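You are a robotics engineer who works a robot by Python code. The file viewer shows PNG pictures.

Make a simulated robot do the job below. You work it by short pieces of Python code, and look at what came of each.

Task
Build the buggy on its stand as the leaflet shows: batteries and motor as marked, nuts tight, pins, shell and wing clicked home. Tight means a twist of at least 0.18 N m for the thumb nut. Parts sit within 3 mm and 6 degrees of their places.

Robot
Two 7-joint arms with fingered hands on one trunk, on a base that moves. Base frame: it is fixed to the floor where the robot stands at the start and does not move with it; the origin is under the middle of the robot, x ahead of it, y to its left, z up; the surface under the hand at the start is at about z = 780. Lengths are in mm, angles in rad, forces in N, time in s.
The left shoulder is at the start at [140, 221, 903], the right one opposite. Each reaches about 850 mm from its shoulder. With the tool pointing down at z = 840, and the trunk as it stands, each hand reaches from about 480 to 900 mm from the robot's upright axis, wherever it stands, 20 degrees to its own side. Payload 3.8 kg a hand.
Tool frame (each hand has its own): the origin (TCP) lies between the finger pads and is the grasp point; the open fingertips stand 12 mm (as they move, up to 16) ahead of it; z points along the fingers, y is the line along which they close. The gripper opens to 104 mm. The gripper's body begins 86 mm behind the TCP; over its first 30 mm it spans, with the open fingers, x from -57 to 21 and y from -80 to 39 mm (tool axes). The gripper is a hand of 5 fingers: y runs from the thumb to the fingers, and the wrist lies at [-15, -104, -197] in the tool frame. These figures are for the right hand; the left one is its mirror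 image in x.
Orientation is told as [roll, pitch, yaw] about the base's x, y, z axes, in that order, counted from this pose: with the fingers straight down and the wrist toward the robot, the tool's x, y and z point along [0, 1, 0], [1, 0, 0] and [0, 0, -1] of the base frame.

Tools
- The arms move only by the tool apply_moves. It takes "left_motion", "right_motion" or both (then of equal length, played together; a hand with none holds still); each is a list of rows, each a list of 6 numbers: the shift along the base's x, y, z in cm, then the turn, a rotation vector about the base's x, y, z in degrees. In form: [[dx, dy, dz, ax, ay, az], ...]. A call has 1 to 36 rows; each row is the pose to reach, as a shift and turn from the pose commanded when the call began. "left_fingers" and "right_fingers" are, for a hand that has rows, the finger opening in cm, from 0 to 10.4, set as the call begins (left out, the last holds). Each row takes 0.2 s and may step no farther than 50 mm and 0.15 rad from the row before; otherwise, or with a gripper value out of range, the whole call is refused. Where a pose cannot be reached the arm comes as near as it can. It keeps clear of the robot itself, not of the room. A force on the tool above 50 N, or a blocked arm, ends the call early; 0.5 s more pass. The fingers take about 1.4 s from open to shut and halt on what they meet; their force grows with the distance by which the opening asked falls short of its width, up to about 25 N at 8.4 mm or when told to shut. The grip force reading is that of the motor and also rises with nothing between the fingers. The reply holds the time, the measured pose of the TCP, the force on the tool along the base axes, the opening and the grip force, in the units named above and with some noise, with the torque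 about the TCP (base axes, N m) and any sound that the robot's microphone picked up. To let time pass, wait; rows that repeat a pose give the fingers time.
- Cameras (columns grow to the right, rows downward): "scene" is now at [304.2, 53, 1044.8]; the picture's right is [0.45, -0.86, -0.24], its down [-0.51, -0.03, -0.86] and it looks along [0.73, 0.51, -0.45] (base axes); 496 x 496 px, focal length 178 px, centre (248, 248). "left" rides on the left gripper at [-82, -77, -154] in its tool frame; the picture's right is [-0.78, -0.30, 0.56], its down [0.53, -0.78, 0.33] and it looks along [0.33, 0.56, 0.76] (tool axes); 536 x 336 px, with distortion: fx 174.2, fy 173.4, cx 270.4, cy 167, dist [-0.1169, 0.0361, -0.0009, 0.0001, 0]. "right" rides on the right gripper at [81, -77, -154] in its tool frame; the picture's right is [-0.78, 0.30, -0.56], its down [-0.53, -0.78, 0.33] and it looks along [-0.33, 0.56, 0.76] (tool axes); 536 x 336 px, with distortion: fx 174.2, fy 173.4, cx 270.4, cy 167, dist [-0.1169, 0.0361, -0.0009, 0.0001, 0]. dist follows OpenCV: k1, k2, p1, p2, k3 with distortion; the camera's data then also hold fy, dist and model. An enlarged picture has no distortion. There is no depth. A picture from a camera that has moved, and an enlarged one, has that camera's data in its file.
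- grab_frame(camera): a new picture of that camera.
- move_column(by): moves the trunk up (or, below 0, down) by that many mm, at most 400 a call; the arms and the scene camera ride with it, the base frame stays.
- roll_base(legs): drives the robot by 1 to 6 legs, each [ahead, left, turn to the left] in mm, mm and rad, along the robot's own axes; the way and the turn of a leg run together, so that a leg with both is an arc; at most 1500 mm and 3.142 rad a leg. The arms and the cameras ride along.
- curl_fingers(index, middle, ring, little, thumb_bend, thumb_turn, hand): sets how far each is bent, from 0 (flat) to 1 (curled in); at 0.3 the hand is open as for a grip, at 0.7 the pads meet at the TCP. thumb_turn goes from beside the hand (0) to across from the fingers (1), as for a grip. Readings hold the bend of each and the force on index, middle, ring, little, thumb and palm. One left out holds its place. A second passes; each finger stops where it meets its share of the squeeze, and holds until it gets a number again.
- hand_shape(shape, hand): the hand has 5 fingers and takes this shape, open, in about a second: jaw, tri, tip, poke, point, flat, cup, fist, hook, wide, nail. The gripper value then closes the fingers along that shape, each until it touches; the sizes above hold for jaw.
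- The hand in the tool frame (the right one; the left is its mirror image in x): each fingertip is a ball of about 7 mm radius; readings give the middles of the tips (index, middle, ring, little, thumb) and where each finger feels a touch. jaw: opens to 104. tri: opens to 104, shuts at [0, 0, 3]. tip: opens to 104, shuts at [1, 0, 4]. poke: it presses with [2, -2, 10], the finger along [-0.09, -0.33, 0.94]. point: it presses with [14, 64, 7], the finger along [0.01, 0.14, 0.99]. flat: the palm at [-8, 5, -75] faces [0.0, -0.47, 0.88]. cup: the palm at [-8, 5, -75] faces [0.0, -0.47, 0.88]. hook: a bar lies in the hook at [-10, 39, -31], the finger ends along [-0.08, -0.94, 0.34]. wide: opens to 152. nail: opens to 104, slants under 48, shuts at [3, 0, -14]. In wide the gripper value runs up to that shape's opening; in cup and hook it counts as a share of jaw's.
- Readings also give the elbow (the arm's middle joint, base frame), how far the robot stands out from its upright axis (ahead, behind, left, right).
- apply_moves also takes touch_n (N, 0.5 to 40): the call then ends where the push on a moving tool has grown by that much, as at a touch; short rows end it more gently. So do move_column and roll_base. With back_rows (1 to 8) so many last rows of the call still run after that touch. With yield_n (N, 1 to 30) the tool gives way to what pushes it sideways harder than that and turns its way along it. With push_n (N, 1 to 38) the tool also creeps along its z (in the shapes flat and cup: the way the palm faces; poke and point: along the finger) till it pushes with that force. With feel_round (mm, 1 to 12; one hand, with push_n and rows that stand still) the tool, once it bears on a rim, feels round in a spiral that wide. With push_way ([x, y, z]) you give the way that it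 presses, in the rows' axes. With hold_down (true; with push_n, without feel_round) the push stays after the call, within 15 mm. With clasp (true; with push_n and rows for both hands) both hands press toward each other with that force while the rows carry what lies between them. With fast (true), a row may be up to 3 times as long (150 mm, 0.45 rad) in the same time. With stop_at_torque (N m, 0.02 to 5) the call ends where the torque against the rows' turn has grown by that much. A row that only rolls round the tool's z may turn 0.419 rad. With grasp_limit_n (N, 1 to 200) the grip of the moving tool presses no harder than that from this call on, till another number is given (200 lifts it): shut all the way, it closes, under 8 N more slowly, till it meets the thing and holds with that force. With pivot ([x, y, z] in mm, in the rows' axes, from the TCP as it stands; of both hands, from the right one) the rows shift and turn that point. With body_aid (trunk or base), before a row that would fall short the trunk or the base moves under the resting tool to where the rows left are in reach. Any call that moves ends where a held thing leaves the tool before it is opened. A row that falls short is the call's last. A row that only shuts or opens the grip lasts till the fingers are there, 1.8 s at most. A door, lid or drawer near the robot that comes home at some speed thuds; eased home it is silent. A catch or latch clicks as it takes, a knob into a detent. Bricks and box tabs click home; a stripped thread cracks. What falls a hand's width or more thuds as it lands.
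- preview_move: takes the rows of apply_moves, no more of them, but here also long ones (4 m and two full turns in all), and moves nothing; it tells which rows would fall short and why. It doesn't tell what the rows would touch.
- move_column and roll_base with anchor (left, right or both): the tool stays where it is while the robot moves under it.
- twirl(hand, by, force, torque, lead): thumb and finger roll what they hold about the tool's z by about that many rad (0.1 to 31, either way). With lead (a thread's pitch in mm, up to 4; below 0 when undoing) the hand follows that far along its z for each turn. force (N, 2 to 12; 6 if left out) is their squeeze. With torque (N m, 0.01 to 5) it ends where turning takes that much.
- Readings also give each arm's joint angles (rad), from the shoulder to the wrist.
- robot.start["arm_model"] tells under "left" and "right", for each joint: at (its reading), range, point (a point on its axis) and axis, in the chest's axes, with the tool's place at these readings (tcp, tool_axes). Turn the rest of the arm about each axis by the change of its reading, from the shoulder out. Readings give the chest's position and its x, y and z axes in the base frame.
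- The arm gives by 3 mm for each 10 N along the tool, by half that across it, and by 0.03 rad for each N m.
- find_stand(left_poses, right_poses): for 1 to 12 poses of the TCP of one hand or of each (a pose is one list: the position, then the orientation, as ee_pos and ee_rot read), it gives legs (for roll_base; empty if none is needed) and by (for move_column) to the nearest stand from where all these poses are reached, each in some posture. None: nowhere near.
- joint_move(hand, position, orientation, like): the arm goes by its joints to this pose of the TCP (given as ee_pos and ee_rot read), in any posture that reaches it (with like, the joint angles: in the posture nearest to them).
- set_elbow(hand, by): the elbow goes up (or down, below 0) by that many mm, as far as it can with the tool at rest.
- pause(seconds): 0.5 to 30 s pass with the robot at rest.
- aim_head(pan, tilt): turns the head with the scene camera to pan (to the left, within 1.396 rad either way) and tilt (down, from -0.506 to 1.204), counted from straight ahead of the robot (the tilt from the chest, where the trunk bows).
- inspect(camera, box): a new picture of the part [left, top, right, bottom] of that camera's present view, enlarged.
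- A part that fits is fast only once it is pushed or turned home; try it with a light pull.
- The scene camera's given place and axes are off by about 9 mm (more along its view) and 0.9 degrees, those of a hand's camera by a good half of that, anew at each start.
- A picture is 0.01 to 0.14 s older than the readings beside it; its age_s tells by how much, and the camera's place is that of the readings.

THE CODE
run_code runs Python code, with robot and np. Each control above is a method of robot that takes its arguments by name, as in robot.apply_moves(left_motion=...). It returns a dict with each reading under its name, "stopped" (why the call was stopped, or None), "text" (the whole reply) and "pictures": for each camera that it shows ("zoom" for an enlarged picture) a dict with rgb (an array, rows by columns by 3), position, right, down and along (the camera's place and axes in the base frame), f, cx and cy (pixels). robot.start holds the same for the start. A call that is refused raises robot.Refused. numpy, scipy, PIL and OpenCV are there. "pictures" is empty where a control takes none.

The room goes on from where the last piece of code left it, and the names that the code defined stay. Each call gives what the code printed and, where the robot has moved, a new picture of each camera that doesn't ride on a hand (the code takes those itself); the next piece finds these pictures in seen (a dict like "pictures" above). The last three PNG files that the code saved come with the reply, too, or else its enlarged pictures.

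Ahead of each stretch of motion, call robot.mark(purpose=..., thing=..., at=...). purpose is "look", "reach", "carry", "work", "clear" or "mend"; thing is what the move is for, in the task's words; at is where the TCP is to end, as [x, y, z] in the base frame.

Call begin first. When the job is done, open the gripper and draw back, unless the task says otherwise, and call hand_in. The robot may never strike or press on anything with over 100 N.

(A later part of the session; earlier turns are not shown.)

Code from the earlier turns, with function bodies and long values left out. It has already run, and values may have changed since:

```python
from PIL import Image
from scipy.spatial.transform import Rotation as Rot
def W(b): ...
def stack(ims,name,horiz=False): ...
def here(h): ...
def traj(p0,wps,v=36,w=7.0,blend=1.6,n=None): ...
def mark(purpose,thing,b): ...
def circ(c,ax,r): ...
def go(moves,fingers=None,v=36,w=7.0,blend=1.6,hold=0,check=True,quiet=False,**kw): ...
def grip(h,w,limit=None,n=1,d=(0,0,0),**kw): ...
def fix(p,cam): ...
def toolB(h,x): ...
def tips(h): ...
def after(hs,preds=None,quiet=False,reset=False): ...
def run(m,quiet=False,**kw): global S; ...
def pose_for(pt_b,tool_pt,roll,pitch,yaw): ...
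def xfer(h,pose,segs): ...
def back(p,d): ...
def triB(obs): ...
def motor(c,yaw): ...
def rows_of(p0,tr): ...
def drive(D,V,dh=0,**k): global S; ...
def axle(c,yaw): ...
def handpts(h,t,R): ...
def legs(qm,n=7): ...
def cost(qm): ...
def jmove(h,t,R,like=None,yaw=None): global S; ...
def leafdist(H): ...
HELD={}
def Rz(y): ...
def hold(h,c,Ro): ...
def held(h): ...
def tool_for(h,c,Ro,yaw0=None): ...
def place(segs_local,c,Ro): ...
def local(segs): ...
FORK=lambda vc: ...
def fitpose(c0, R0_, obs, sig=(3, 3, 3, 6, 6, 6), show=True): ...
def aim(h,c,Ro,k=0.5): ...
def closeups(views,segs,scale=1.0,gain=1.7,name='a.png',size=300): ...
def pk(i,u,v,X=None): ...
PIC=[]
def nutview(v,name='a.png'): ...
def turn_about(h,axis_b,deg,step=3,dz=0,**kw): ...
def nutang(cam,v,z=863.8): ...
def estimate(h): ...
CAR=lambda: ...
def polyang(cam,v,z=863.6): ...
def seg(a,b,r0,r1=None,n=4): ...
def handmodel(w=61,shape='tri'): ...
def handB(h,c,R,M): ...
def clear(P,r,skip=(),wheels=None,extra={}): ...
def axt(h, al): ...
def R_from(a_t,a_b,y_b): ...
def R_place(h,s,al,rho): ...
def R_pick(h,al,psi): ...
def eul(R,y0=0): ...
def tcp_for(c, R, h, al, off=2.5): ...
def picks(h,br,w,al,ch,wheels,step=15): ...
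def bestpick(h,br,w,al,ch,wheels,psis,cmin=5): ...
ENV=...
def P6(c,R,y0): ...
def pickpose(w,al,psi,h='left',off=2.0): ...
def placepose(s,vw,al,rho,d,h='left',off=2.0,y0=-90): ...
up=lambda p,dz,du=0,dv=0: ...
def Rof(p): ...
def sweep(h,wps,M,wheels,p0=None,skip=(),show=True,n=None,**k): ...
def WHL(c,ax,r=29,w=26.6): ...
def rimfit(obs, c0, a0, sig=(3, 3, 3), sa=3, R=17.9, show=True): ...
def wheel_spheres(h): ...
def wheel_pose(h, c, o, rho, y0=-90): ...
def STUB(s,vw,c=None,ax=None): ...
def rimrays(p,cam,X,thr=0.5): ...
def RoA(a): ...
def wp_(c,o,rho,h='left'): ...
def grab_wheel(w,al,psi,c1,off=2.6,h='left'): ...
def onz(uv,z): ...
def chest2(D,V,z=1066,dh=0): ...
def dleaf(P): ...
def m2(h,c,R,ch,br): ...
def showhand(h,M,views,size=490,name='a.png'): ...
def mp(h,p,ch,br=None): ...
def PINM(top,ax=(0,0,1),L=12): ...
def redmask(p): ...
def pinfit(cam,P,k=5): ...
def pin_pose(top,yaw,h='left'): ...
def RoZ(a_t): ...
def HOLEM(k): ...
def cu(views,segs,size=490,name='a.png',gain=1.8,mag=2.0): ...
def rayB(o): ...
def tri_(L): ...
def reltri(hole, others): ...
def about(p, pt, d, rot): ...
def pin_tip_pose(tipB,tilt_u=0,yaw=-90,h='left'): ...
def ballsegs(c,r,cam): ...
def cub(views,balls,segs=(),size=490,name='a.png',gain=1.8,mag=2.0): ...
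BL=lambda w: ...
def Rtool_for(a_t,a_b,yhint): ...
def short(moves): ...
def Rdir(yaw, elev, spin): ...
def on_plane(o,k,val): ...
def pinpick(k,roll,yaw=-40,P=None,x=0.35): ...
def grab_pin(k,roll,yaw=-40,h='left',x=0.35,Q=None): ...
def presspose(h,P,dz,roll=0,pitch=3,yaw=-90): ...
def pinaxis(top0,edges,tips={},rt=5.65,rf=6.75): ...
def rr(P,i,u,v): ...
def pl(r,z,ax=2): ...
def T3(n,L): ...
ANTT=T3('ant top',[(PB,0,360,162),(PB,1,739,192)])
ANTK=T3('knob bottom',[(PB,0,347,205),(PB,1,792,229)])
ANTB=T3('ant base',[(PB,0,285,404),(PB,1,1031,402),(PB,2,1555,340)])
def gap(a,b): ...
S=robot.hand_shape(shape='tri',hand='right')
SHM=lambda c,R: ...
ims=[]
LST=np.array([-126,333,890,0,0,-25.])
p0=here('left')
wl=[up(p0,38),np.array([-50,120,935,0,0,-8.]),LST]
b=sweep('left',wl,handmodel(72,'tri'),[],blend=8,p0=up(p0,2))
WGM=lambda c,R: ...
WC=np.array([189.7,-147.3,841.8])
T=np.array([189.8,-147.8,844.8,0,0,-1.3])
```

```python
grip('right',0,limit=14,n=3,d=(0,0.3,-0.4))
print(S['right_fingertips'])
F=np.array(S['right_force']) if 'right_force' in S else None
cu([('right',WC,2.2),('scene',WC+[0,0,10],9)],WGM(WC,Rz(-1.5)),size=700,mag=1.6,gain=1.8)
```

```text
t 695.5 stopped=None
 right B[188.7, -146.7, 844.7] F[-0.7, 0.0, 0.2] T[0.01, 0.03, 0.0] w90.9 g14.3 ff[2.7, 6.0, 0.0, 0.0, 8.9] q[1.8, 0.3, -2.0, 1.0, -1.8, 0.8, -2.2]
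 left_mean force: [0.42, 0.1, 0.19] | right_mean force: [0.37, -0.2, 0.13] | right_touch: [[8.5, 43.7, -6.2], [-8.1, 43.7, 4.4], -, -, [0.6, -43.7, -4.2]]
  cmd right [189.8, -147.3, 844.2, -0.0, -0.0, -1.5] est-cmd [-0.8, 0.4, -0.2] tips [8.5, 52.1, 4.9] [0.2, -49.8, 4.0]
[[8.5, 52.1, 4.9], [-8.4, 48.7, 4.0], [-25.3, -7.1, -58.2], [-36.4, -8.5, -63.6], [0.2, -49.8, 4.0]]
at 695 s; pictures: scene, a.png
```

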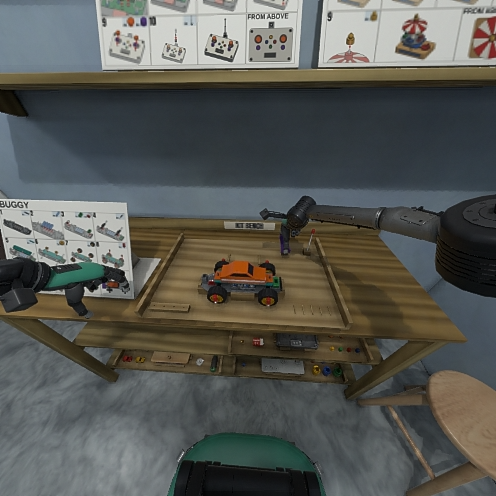

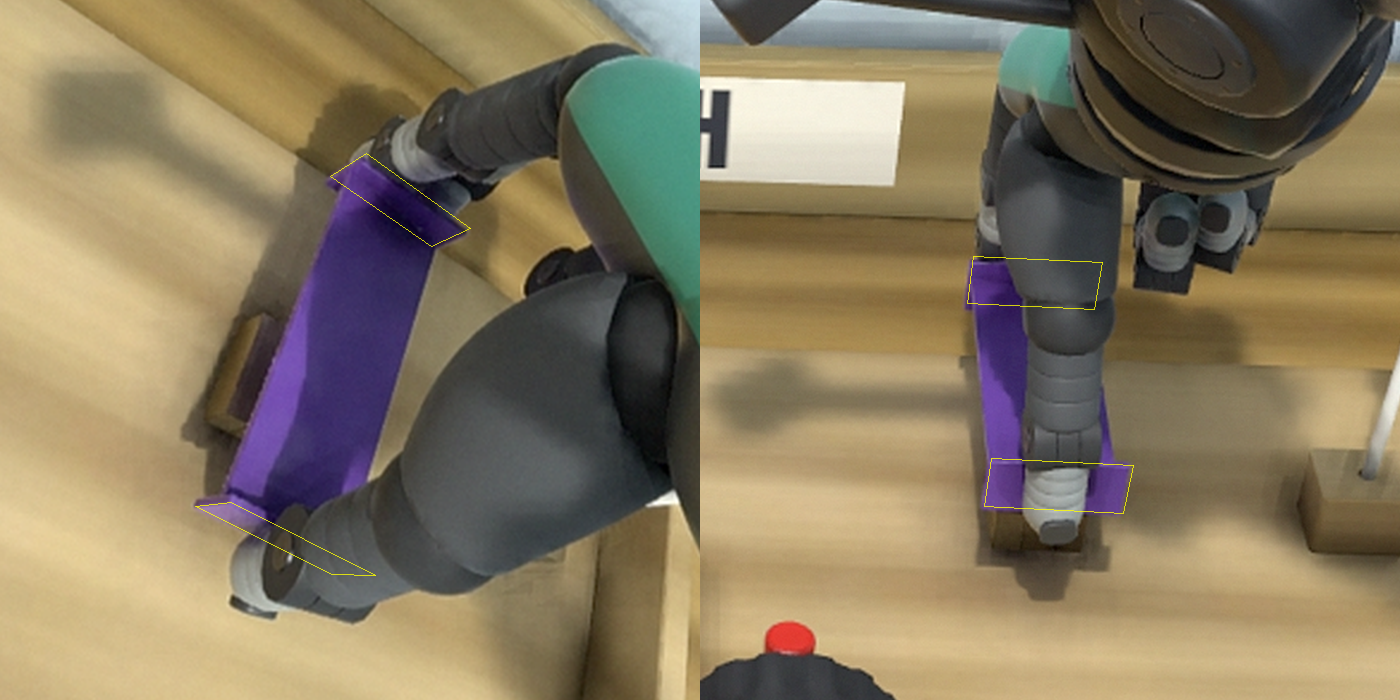

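```python
hold('right',np.array([189.3,-146.6,841.2]),Rz(-1.5));print(HELD['right'][0].round(1))
mark('carry','wing',[-2,124,905])
go({'right':[up(here('right'),12),up(here('right'),55)]},v=8,blend=1.0,touch_n=5)
c,R=held('right');print(c.round(1),S['right_fingertips'])
cu([('right',c-[0,0,10],2.2),('scene',c-[0,0,15],9),('left',c-[0,0,20],6)],WGM(c,R),size=620,mag=1.4,gain=1.8)
```

```text
[0.3 0.3 2.8]
t 698.2 stopped=None
 right B[190.0, -147.3, 899.3] F[-0.9, -1.0, -0.6] T[-0.01, 0.0, 0.01] w88.5 g13.8 ff[3.4, 8.8, 0.0, 0.0, 12.0] q[1.9, 0.3, -2.0, 1.0, -1.8, 0.8, -2.2]
 right_touch: [[9.6, 43.4, -6.1], [-9.1, 44.0, 3.8], -, -, [0.2, -44.2, -3.6]]
  cmd right [189.8, -147.3, 899.0, -0.1, -0.0, -1.5] est-cmd [0.0, -0.6, 0.2] tips [9.0, 51.3, 5.3] [0.1, -49.1, 2.9]
[ 190.1 -147.6  896.5] [[9.0, 51.3, 5.3], [-8.4, 48.7, 4.0], [-25.8, -5.9, -65.3], [-37.1, -5.3, -70.8], [0.1, -49.1, 2.9]]
at 698 s; pictures: scene, a.png
```

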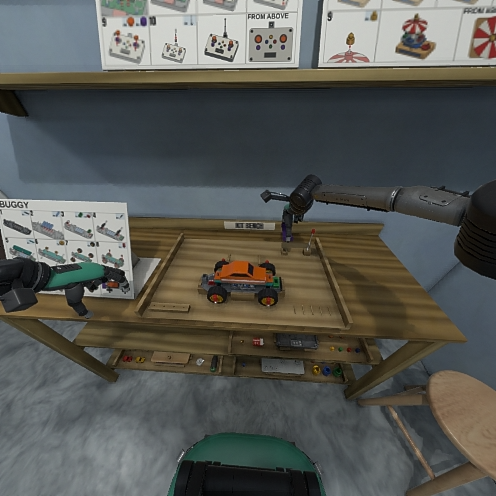

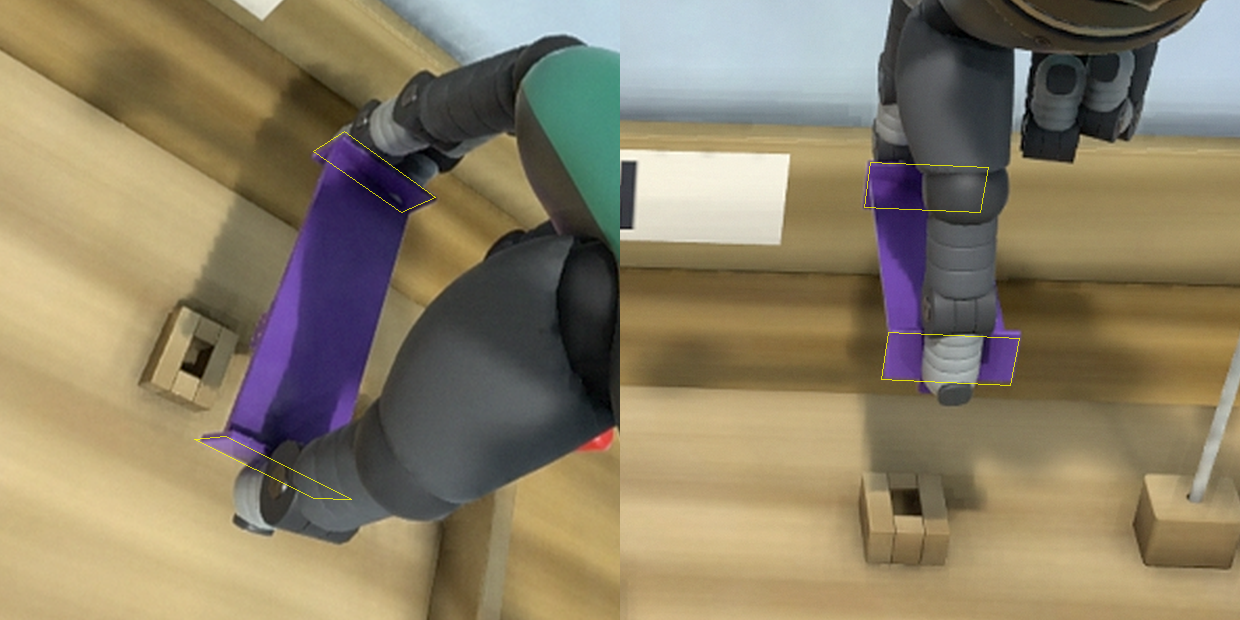

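```python
PA=list(PIC)
cs=[T3(n,[(PA,0,*a),(PA,1,*b)]) for n,a,b in [('farL',(194,333),(892,489)),('farR',(214,346),(917,489)),('nearR',(199,378),(920,516)),('nearL',(179,366),(895,515))]];print(np.mean(cs,0).round(1))
cW,RoW=HELD['right'];Rt=Rz(0)@RoW.T
TW=P6(np.array([-2,124.3,911.])-Rt@cW,Rt,0);print(TW.round(1))
p0=here('right');wr=[np.array([160,-20,925,0,0,0.]),np.array([95,105,928,0,0,0.]),up(TW,10,20),TW]
b=sweep('right',wr,handmodel(88,'tri'),[],blend=10,skip=('wing',))
WMs=np.array([[x,y,0,9] for x in(-40,0,40) for y in(-10,10)]+[[0,0,-z,7] for z in(20,32,43)]);WMt=np.c_[cW+WMs[:,:3]@RoW.T,WMs[:,3]]
print(min([clear(p[:3]+WMt[:,:3]@Rof(p).T,WMt[:,3],wheels=[],skip=('wing',))+(p.round(0).tolist(),) for p in traj(p0,wr,10,3,8)],key=lambda x:x[0]));print(short({'right':wr}))
print(min(gap(here('left'),p) for p in traj(p0,wr,10,3,8)))
```

```text
farL [ 196.  -145.7  806.2] [0.12, 0.12]
farR [ 194.4 -153.7  808.1] [0.29, 0.29]
nearR [ 181.9 -153.4  807.3] [0.13, 0.13]
nearL [ 182.9 -145.4  806.3] [0.22, 0.22]
[ 188.8 -149.5  807. ]
[ -2.3 124.  913.8  -0.   -0.1  -0.2]
least clearance (37.1, 'cabin', 26, [106.0, 79.0, 927.0, -0.0, -0.0, -0.0])
(10.0, 'tower', 8, [-2.0, 124.0, 914.0, -0.0, -0.0, -0.0])
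ok
107.20580582038036
at 698 s; pictures: scene
```

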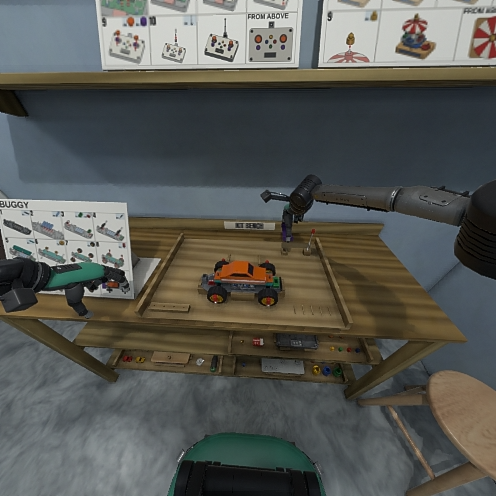

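```python
mark('carry','wing',TW[:3])
go({'right':wr},v=28,blend=2)
c,R=held('right');print(c.round(1))
X=np.array([-2,124,868.])
cu([('right',X,4),('scene',X,12),('left',X,7)],[],size=620,mag=1.4,gain=2.0)
```

```text
t 701.7 stopped=None
 right B[-3.0, 124.5, 915.4] F[-0.0, 0.3, 0.1] T[0.04, 0.02, -0.02] w88.5 g13.5 ff[3.2, 8.7, 0.1, 0.0, 11.9] q[1.7, -0.1, -1.6, 1.4, -2.2, 1.4, -1.6]
 right_touch: [[9.5, 44.5, -5.6], [-9.0, 43.7, 3.2], -, -, [-0.4, -43.4, -1.2]]
  cmd right [-2.2, 124.0, 913.7, 0.0, -0.1, -0.0] est-cmd [-0.5, 0.1, 0.8] tips [9.0, 51.3, 5.3] [0.1, -49.1, 2.9]
[ -2.5 124.4 911.7]
at 702 s; pictures: scene, a.png
```

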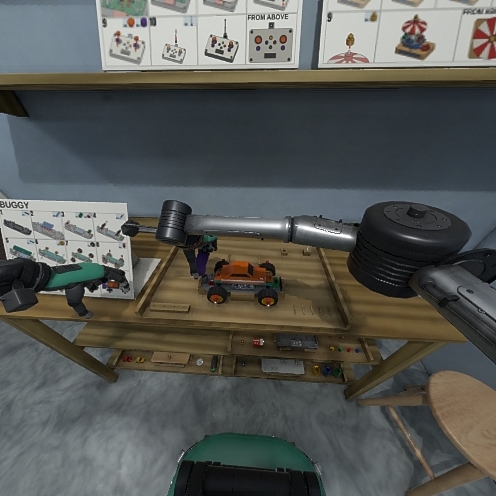

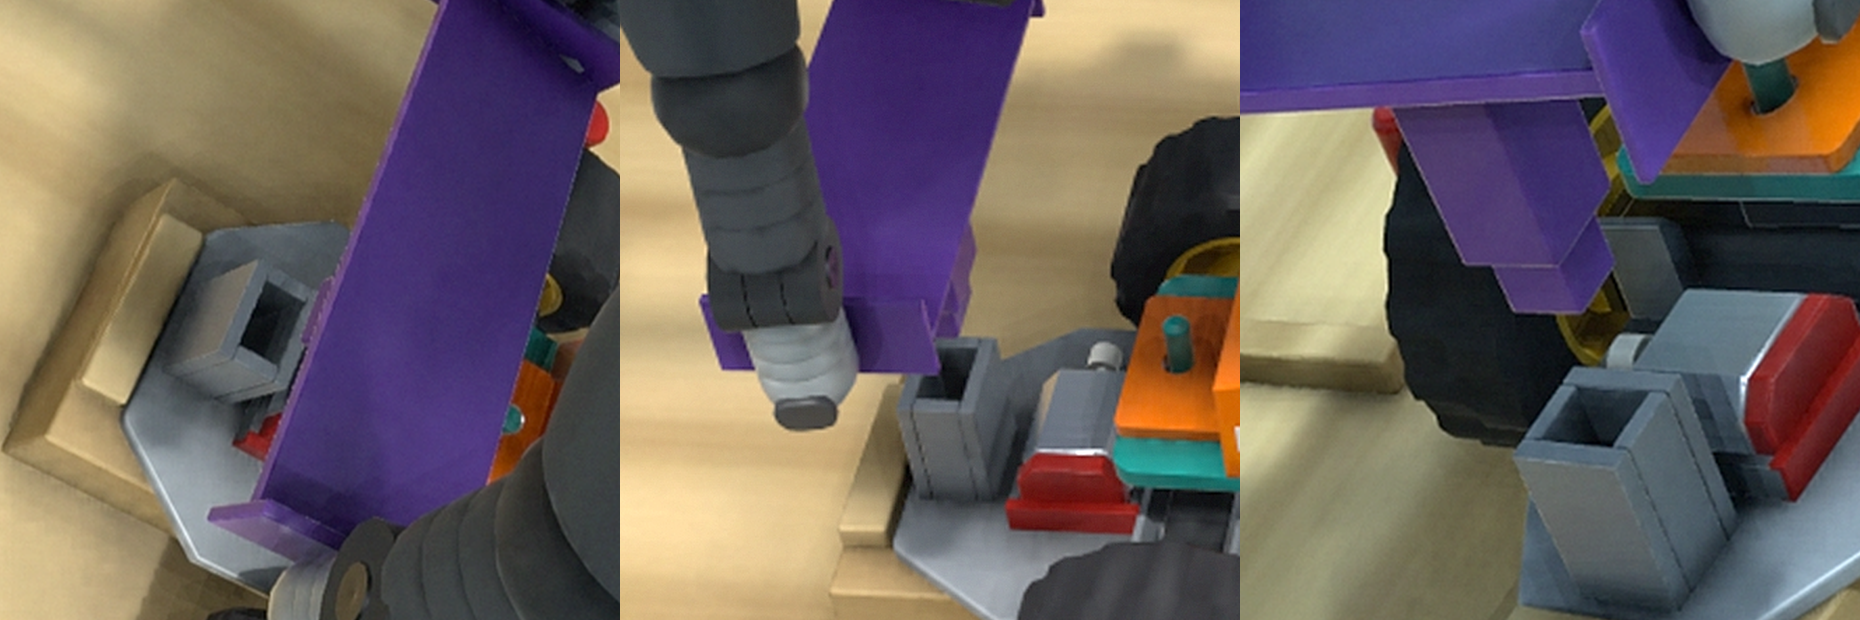

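```python
X=np.array([-2,123,861.])
cu([('right',X,8),('scene',X,24),('left',X,12)],[],size=620,mag=1.9,gain=2.6)
```

```text
at 702 s; pictures: a.png
```

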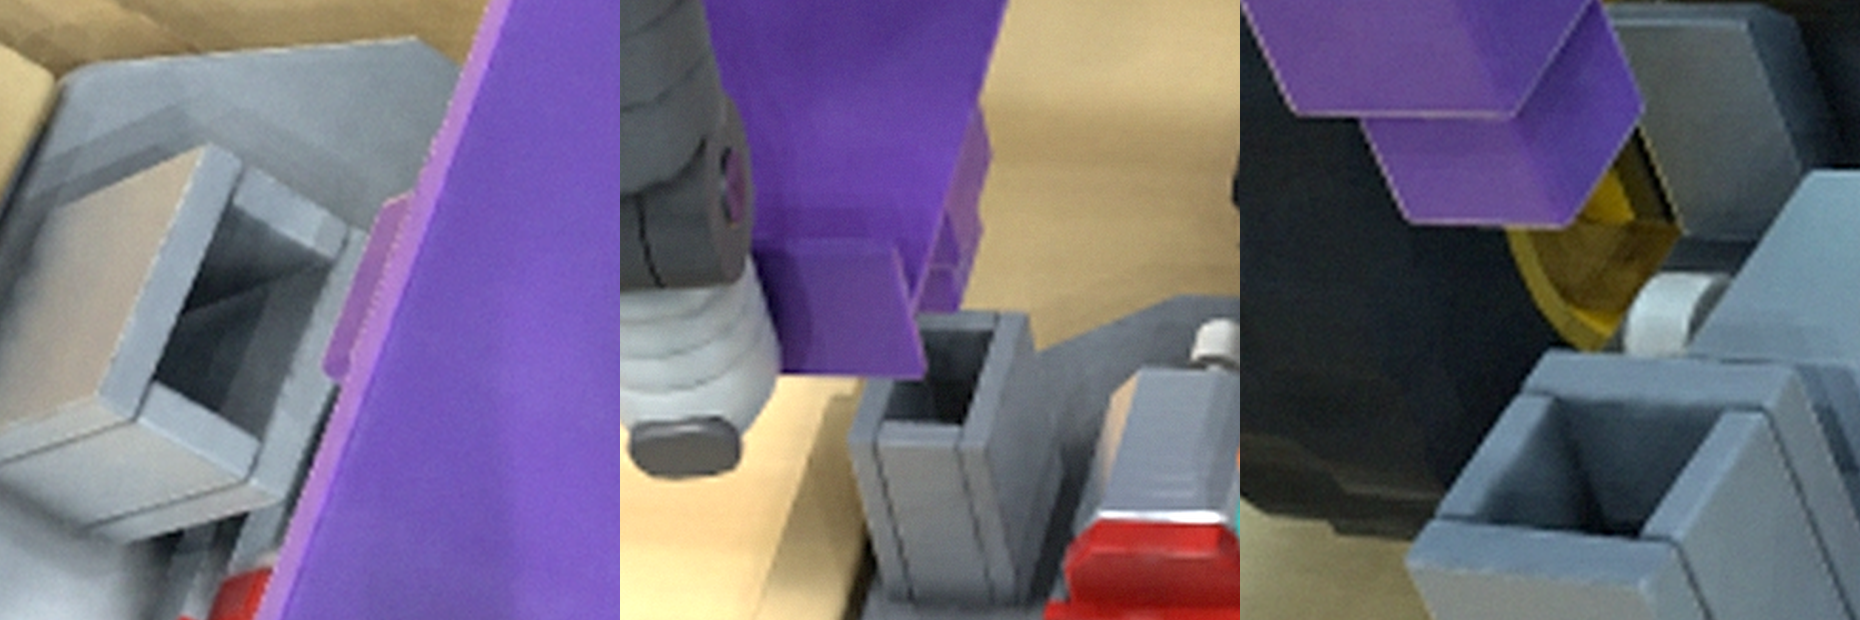

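```python
def relc(ref,pts):
    # ref: name->{view:uv} (fixed features), pts likewise; cameras shifted by their mean miss at the reference features
    X={n:tri_([rayB(pk(i,*uv)) for i,uv in ob.items()])[0] for n,ob in ref.items()};sh={}
    for it in range(30):
        acc={}
        for n,ob in ref.items():
            X[n]=tri_([(rayB(pk(i,*uv))[0]+sh.get(i,0),rayB(pk(i,*uv))[1]) for i,uv in ob.items()])[0]
            for i,uv in ob.items():
                o_,d=rayB(pk(i,*uv));acc.setdefault(i,[]).append((X[n]-o_)-d*((X[n]-o_)@d))
        sh={i:np.mean(v,0) for i,v in acc.items()}
    out=dict(X)
    for n,v in X.items(): print(n,v.round(1))
    for n,ob in pts.items():
        out[n],r=tri_([(rayB(pk(i,*uv))[0]+sh[i],rayB(pk(i,*uv))[1]) for i,uv in ob.items()]);print(n,out[n].round(1),r)
    return out
o=relc({'hFRear':{0:(233,203),2:(1476,523)},'hNRear':{0:(153,380),1:(883,421),2:(1639,537)},'hNFront':{0:(262,440),1:(968,425),2:(1726,407)},'hFFront':{0:(337,262),1:(994,330),2:(1554,398)}},
 {'tFRear':{0:(386,202),2:(1408,222)},'tNRear':{0:(324,375),2:(1568,225)},'tNFront':{1:(957,311),2:(1646,107)}})
print(np.mean([o[k] for k in ('hFRear','hNRear','hNFront','hFFront')],0).round(1),((o['tFRear']+o['tNFront'])/2).round(1))
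```

```text
hFRear [  5.6 127.2 850.1]
hNRear [ -7.6 127.7 851. ]
hNFront [ -7.4 119.1 850.8]
hFFront [  5.3 119.3 851. ]
tFRear [  3.3 124.6 868.5] [0.02, 0.02]
tNRear [ -8.2 124.2 868.5] [0.08, 0.08]
tNFront [ -8.1 117.  868.8] [0.1, 0.1]
[ -1.  123.3 850.7] [ -2.4 120.8 868.6]
at 702 s; pictures: none, as the robot has not moved
```

```python
O1=o
c,R=held('right');c=c+[0,-0.5,0]
cu([('right',c-[0,0,6],2.3),('scene',c-[0,0,10],9),('left',c-[0,0,12],4)],WGM(c,R),size=640,mag=1.35,gain=2.2)
```

```text
at 702 s; pictures: a.png
```

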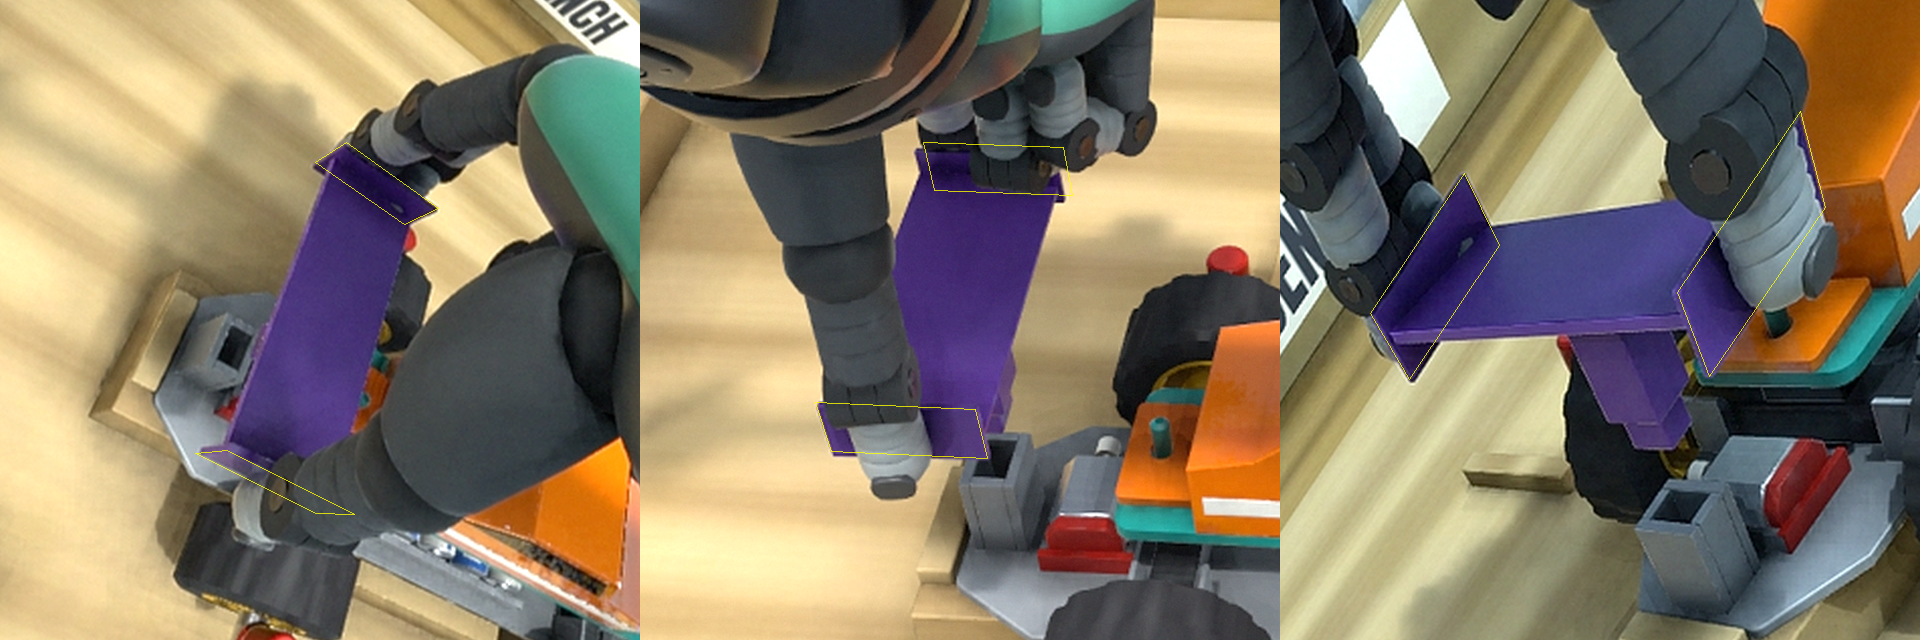

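```python
cu([('right',c-[0,0,6],2.3),('scene',c-[0,0,10],9),('left',c-[0,0,12],4)],[],size=640,mag=1.35,gain=2.2)
pts={'nTopRear':{0:(201,448),1:(817,406),2:(1678,291)},'nBotRear':{1:(832,457),2:(1709,376)},'nTopFront':{1:(976,410),2:(1801,114)},'nBotFront':{1:(988,459),2:(1825,207)},'fTopRear':{0:(346,143),1:(916,149),2:(1372,314)},'fBotRear':{0:(315,167),2:(1410,381)},'fTopFront':{0:(438,208),2:(1464,174)}}
o=relc(pts,{})
loc={'nTopRear':[-44,18,8.2],'nBotRear':[-44,18,-8.2],'nTopFront':[-44,-18,8.2],'nBotFront':[-44,-18,-8.2],'fTopRear':[44,18,8.2],'fBotRear':[44,18,-8.2],'fTopFront':[44,-18,8.2]}
A=np.array([loc[k] for k in loc]);Bm=np.array([o[k] for k in loc]);r_,rs=Rot.align_vectors(Bm-Bm.mean(0),A-A.mean(0));print(np.degrees(r_.as_rotvec()).round(1),rs,(Bm.mean(0)-r_.apply(A.mean(0))).round(1))
```

```text
nTopRear [-49.1 144.2 920.7]
nBotRear [-49.2 142.9 905. ]
nTopFront [-48.5 107.3 920.9]
nBotFront [-48.4 107.3 904.9]
fTopRear [ 37.7 143.8 922.7]
fBotRear [ 40.9 141.6 903.6]
fTopFront [ 42.5 105.4 919.6]
[ 0.4  0.2 -0.3] 5.1766457810440665 [ -4.3 124.9 912.7]
at 702 s; pictures: a.png
```

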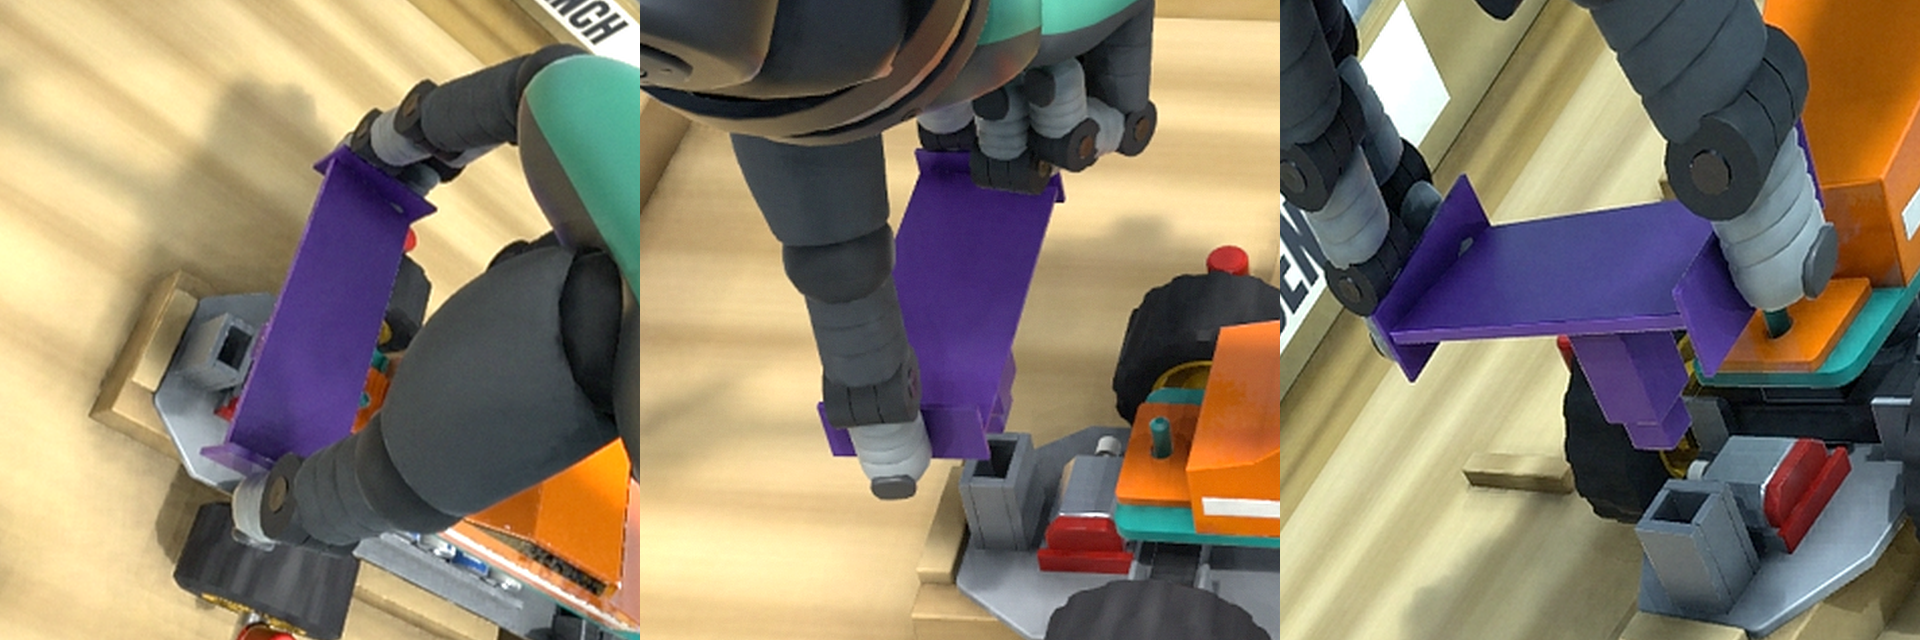

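```python
p0=here('right');go({'right':[up(p0,-6,1.4,2.5),up(p0,-15.6,1.4,2.5)]},v=5,blend=0.8,touch_n=3.5)
X=np.array([-2,123,855.])
cu([('right',X,8),('scene',X,24),('left',X,12)],[],size=620,mag=1.9,gain=2.6)
```

```text
t 703.1 stopped=None
 right B[-1.7, 127.8, 899.0] F[0.6, -0.5, 1.7] T[0.0, 0.01, -0.04] w88.6 g13.9 ff[2.9, 8.3, 0.0, 0.0, 11.1] q[1.7, -0.1, -1.7, 1.3, -2.2, 1.4, -1.6]
 right_touch: [[8.9, 42.7, -6.0], [-9.5, 43.7, 3.8], -, -, [-0.7, -44.4, -3.2]]
  cmd right [-0.8, 126.5, 898.2, 0.1, -0.1, -0.1] est-cmd [-0.4, 0.5, 0.5] tips [8.5, 49.9, 5.8] [-2.3, -50.7, 3.3]
at 703 s; pictures: scene, a.png
```

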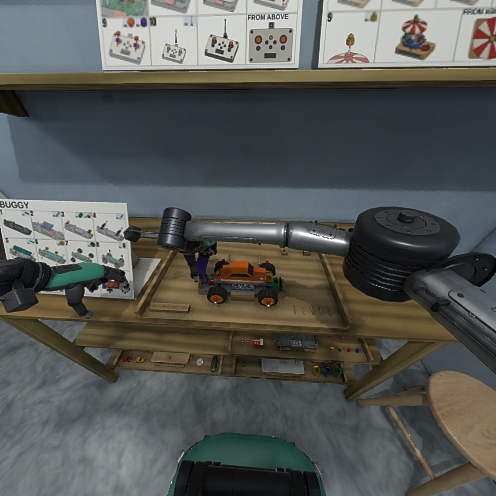

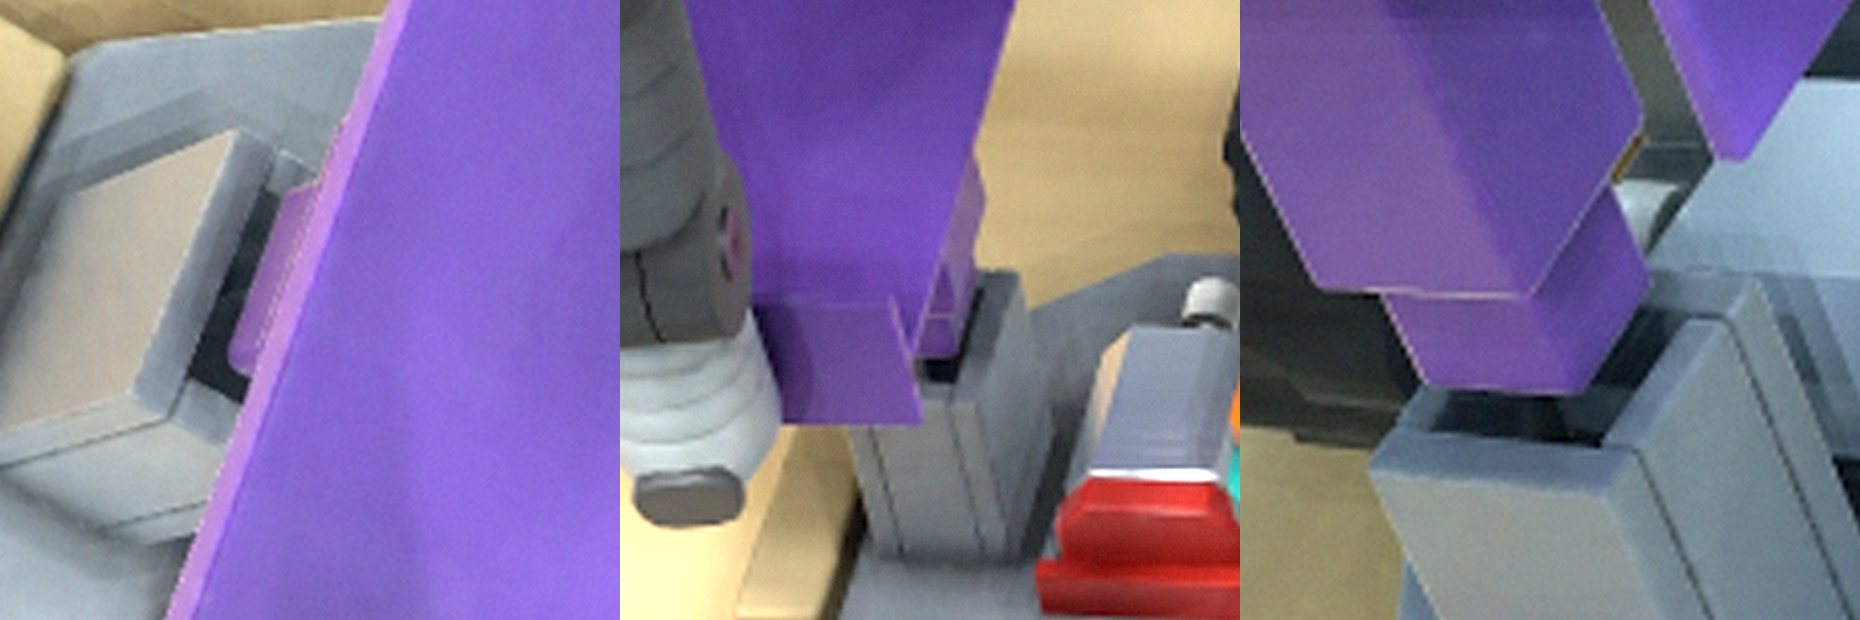

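```python
o=relc({'hFRear':{0:(265,186),2:(1434,431)},'hNRear':{0:(187,376),2:(1600,446)},'hNFront':{1:(953,383),2:(1690,317)},'oNRear':{0:(133,396),2:(1607,495)},'oFRear':{0:(236,130),2:(1368,471)},'oNFront':{1:(976,406),2:(1757,278)}},
 {'tFRear':{0:(292,191),2:(1430,387)},'tNRear':{0:(227,364),2:(1582,394)},'tNFront':{1:(952,357),2:(1652,278)}})
print(((o['hFRear']+o['hNFront'])/2).round(1),((o['oFRear']+o['oNFront'])/2).round(1),((o['tFRear']+o['tNFront'])/2).round(1))
```

```text
hFRear [  5.5 127.3 850.4]
hNRear [ -7.7 127.6 851. ]
hNFront [ -8.4 119.6 851.7]
oNRear [-10.2 130.3 850.7]
oFRear [  7.5 130.8 851.1]
oNFront [-11.  116.7 851.4]
tFRear [  5.1 126.5 852.9] [0.01, 0.01]
tNRear [ -6.7 126.5 853.5] [0.01, 0.01]
tNFront [ -7.  119.7 854.2] [0.09, 0.09]
[ -1.5 123.4 851. ] [ -1.8 123.7 851.3] [ -1.  123.1 853.6]
at 703 s; pictures: none, as the robot has not moved
```

```python
mark('work','wing',[-1.2,127,884])
p0=here('right');go({'right':[up(p0,-1.5,-0.35,0.4),up(p0,-14,-0.35,0.4)]},v=2.2,blend=0.8,touch_n=5)
cu([('right',X,8),('scene',X,24),('left',X,12)],[],size=620,mag=1.9,gain=2.6)
```

```text
t 705.4 stopped=stopped in row 8 (right hand): the force on the tool changed by as much as was asked; the commanded pose now lies on the row's line, as far along as the tool got
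 right B[-1.4, 127.0, 888.8] F[0.2, -1.4, 1.2] T[-0.03, -0.0, 0.06] w88.3 g14.3 ff[3.2, 8.1, 0.1, 0.0, 11.0] q[1.6, -0.1, -1.6, 1.3, -2.3, 1.4, -1.7]
 right_touch: [[8.8, 45.1, -6.0], [-8.7, 43.5, 3.8], -, -, [-0.1, -43.9, -1.2]] | heard: snap | stopped in row 8 (right hand): the force on the tool changed by as much as was asked; the commanded pose now lies on the row's line, as far along as the tool got
  cmd right [-1.3, 126.7, 887.7, 0.1, -0.1, -0.1] est-cmd [-0.2, -0.3, 0.3] tips [8.5, 49.9, 5.8] [0.0, -49.8, 2.4]
at 705 s; pictures: scene, a.png
```

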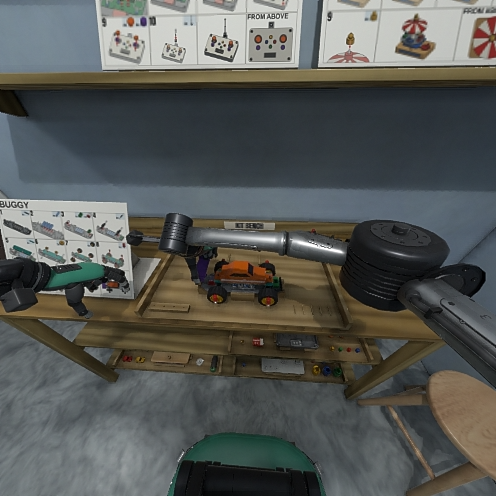

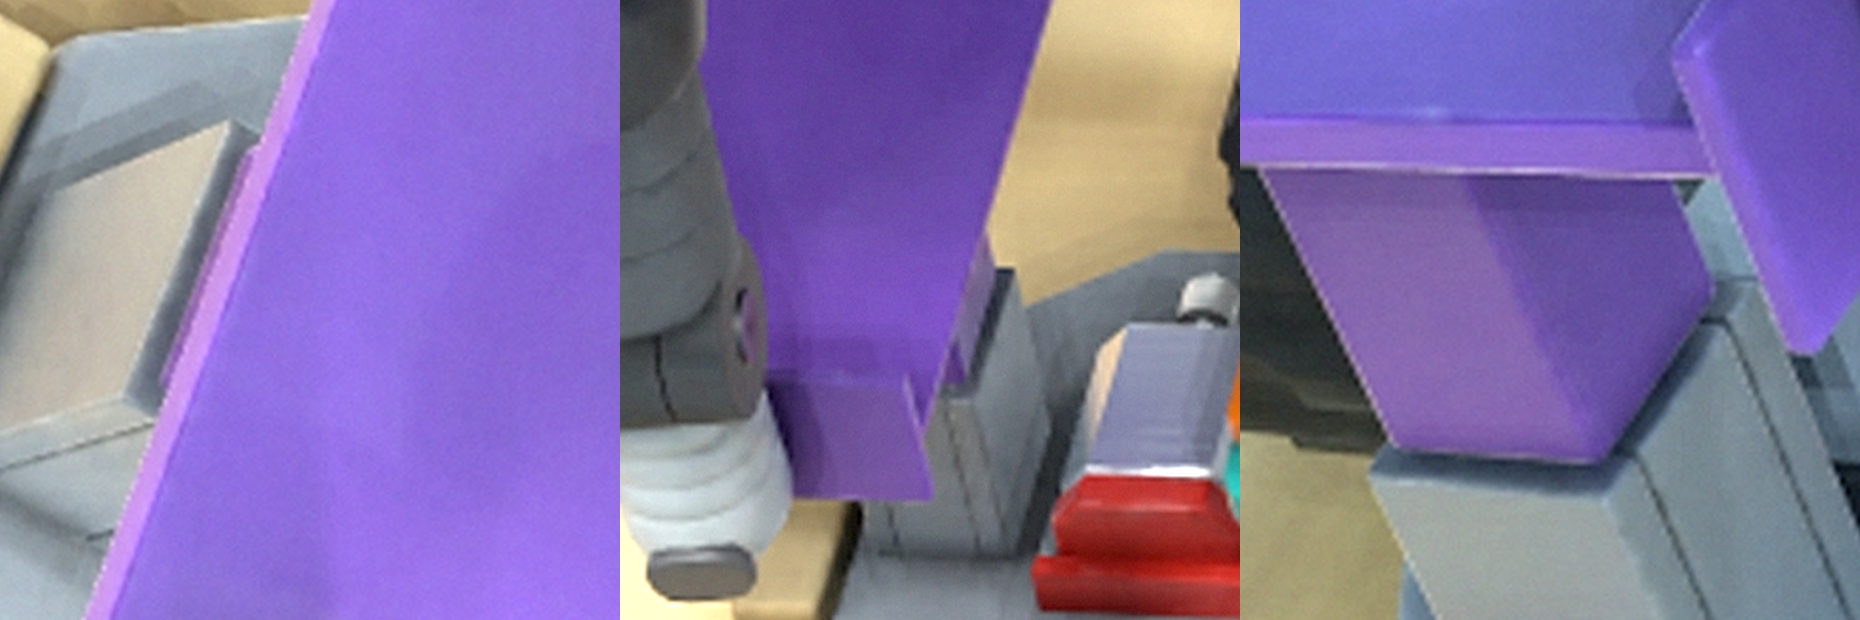

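```python
p0=here('right');go({'right':[up(p0,-3,0,-0.5)]},v=1.5,blend=0.6,touch_n=6.5,hold=0)
cu([('scene',X,24),('left',X,12)],[],size=500,mag=1.6,gain=2.6,name='b.png')
go({'right':[up(p0,1.6,0,-0.7)]},v=2.5,blend=0.6,hold=3)
cu([('scene',X,24),('left',X,12)],[],size=500,mag=1.6,gain=2.6)
```

```text
t 706.1 stopped=None
 right B[-1.3, 127.0, 888.5] F[0.8, 0.0, 3.5] T[-0.02, 0.04, 0.04] w88.0 g14.0 ff[3.2, 8.3, 0.0, 0.0, 10.8] q[1.6, -0.1, -1.6, 1.3, -2.3, 1.4, -1.7]
 right_touch: [[8.5, 43.7, -6.1], [-9.3, 43.8, 3.9], -, -, [-0.3, -42.9, -2.5]]
  cmd right [-1.3, 126.2, 884.7, 0.2, -0.1, -0.1] est-cmd [-0.1, -0.0, 1.9] tips [8.5, 49.9, 5.8] [0.0, -49.8, 2.4]
t 707.4 stopped=None
 right B[-1.8, 126.9, 888.1] F[0.7, -0.1, -2.7] T[0.03, -0.02, 0.1] w88.1 g14.0 ff[3.0, 8.4, 0.0, 0.0, 11.2] q[1.6, -0.1, -1.6, 1.3, -2.3, 1.4, -1.7]
 left_mean force: [-0.28, -0.05, 0.01] | right_mean force: [0.45, -0.34, -2.62] | right_touch: [[9.0, 44.3, -5.6], [-9.3, 43.6, 3.8], -, -, [-0.1, -43.9, -0.7]]
  cmd right [-1.2, 126.2, 889.3, 0.1, -0.1, -0.1] est-cmd [-0.2, 0.2, -0.4] tips [8.5, 49.9, 5.8] [-0.5, -49.9, 3.2]
at 707 s; pictures: scene, b.png, a.png
```

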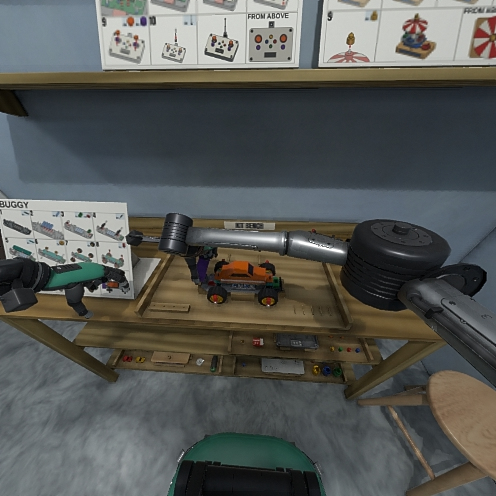

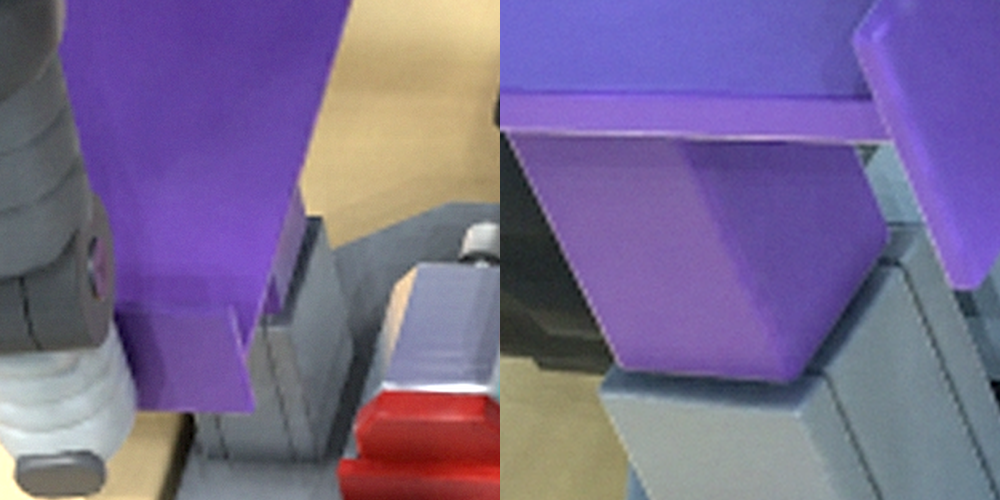

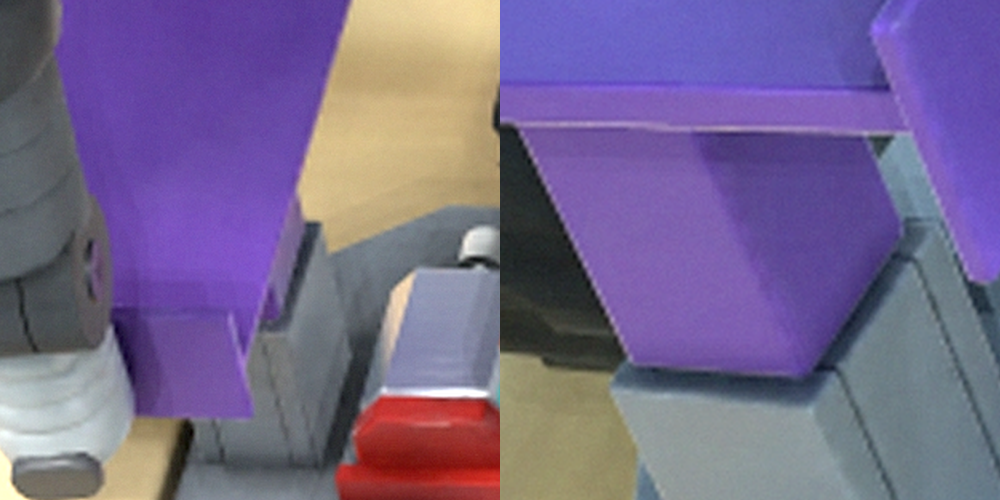

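```python
ENV['wing']=[-47,43,106,146,876,895]
AP=np.array([189.8,-240.4,905.5,0,0,-42.])
p0=here('right');wr=[up(p0,34),np.array([90,-20,960,0,0,-15.]),up(AP,45,-10,15),up(AP,25)]
b=sweep('right',wr,handmodel(104,'tri'),[],blend=8,p0=up(p0,3))
print(short({'right':wr}),short({'right':wr+[AP]}))
for y in(-42,-60,-75,-90): print(y,short({'right':wr+[up(AP,25)+[0,0,0,0,0,0],np.array([120,-60,990,0,0,(y-42)/2]),np.array([29.6,49.5,965,0,0,y]),np.array([29.6,49.5,935,0,0,y])]}) if 0 else mp('right',np.array([29.6,49.5,950,0,0,y]),chest2(531,-37,1147)))
```

```text
least clearance (4.7, 'wing', 18, [-1.0, 126.0, 893.0, 0.0, -0.0, -0.0])
ok ok
-42 0.27/85
-60 0.13/50
-75 -0.06/0
-90 -1.00/0
at 707 s; pictures: scene
```

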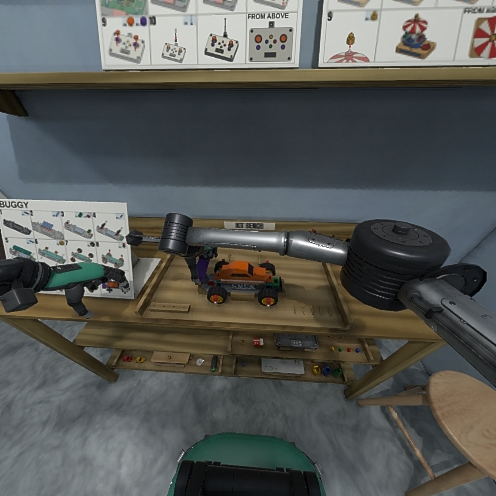

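```python
mark('clear','wing',up(here('right'),34)[:3])
go({'right':[up(here('right'),-1.4)]},v=3,blend=0.5,quiet=True)
grip('right',104,limit=200,n=1)
go({'right':[up(here('right'),36)]},v=16,blend=0.8,quiet=True)
mark('reach','antenna',AP[:3])
go({'right':wr[1:]},fingers={'right':36},v=36,blend=1.8)
print(S['right_fingertips'])
X=np.array([192,-242,895.])
cu([('right',X,4),('scene',X,12),('scene',np.array([-2,100,865.]),7)],[circ(ANTT,[0,0,1],3),circ(ANTK,[0,0,1],5.5),circ(ANTB,[0,0,1],2)],size=620,mag=1.4,gain=2.0)
```

```text
t 713.0 stopped=None
 right B[-1.0, 126.2, 888.2] F[-0.5, 0.3, 0.6] T[-0.01, -0.01, -0.04] w96.3 g0.2 ff[0.1, 0.0, 0.0, 0.0, 0.0] q[1.6, -0.1, -1.6, 1.3, -2.3, 1.4, -1.7]
 left_mean force: [0.12, -0.07, 0.08] | right_mean force: [0.1, 0.0, 0.06]
  cmd right [-1.2, 126.3, 887.9, 0.2, -0.1, -0.1] est-cmd [-0.1, -0.1, 0.0] tips [8.8, 58.1, 2.8] [0.7, -58.9, 2.3]
t 719.4 stopped=None
 right B[188.9, -240.1, 931.9] F[0.6, 0.2, 0.2] T[0.03, 0.05, 0.01] w36.8 g0.1 ff[0.0, 0.1, 0.0, 0.0, 0.0] q[1.7, 0.4, -1.5, 0.9, -2.2, 1.4, -1.8]
  cmd right [189.8, -240.5, 930.6, -0.0, -0.0, -41.9] est-cmd [-0.4, -0.1, 0.9] tips [8.9, 25.3, 3.4] [-0.1, -26.3, 3.9]
[[8.9, 25.3, 3.4], [-8.5, 25.1, 3.9], [-24.9, -7.5, -54.8], [-36.1, -8.4, -61.8], [-0.1, -26.3, 3.9]]
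at 719 s; pictures: scene, a.png
```

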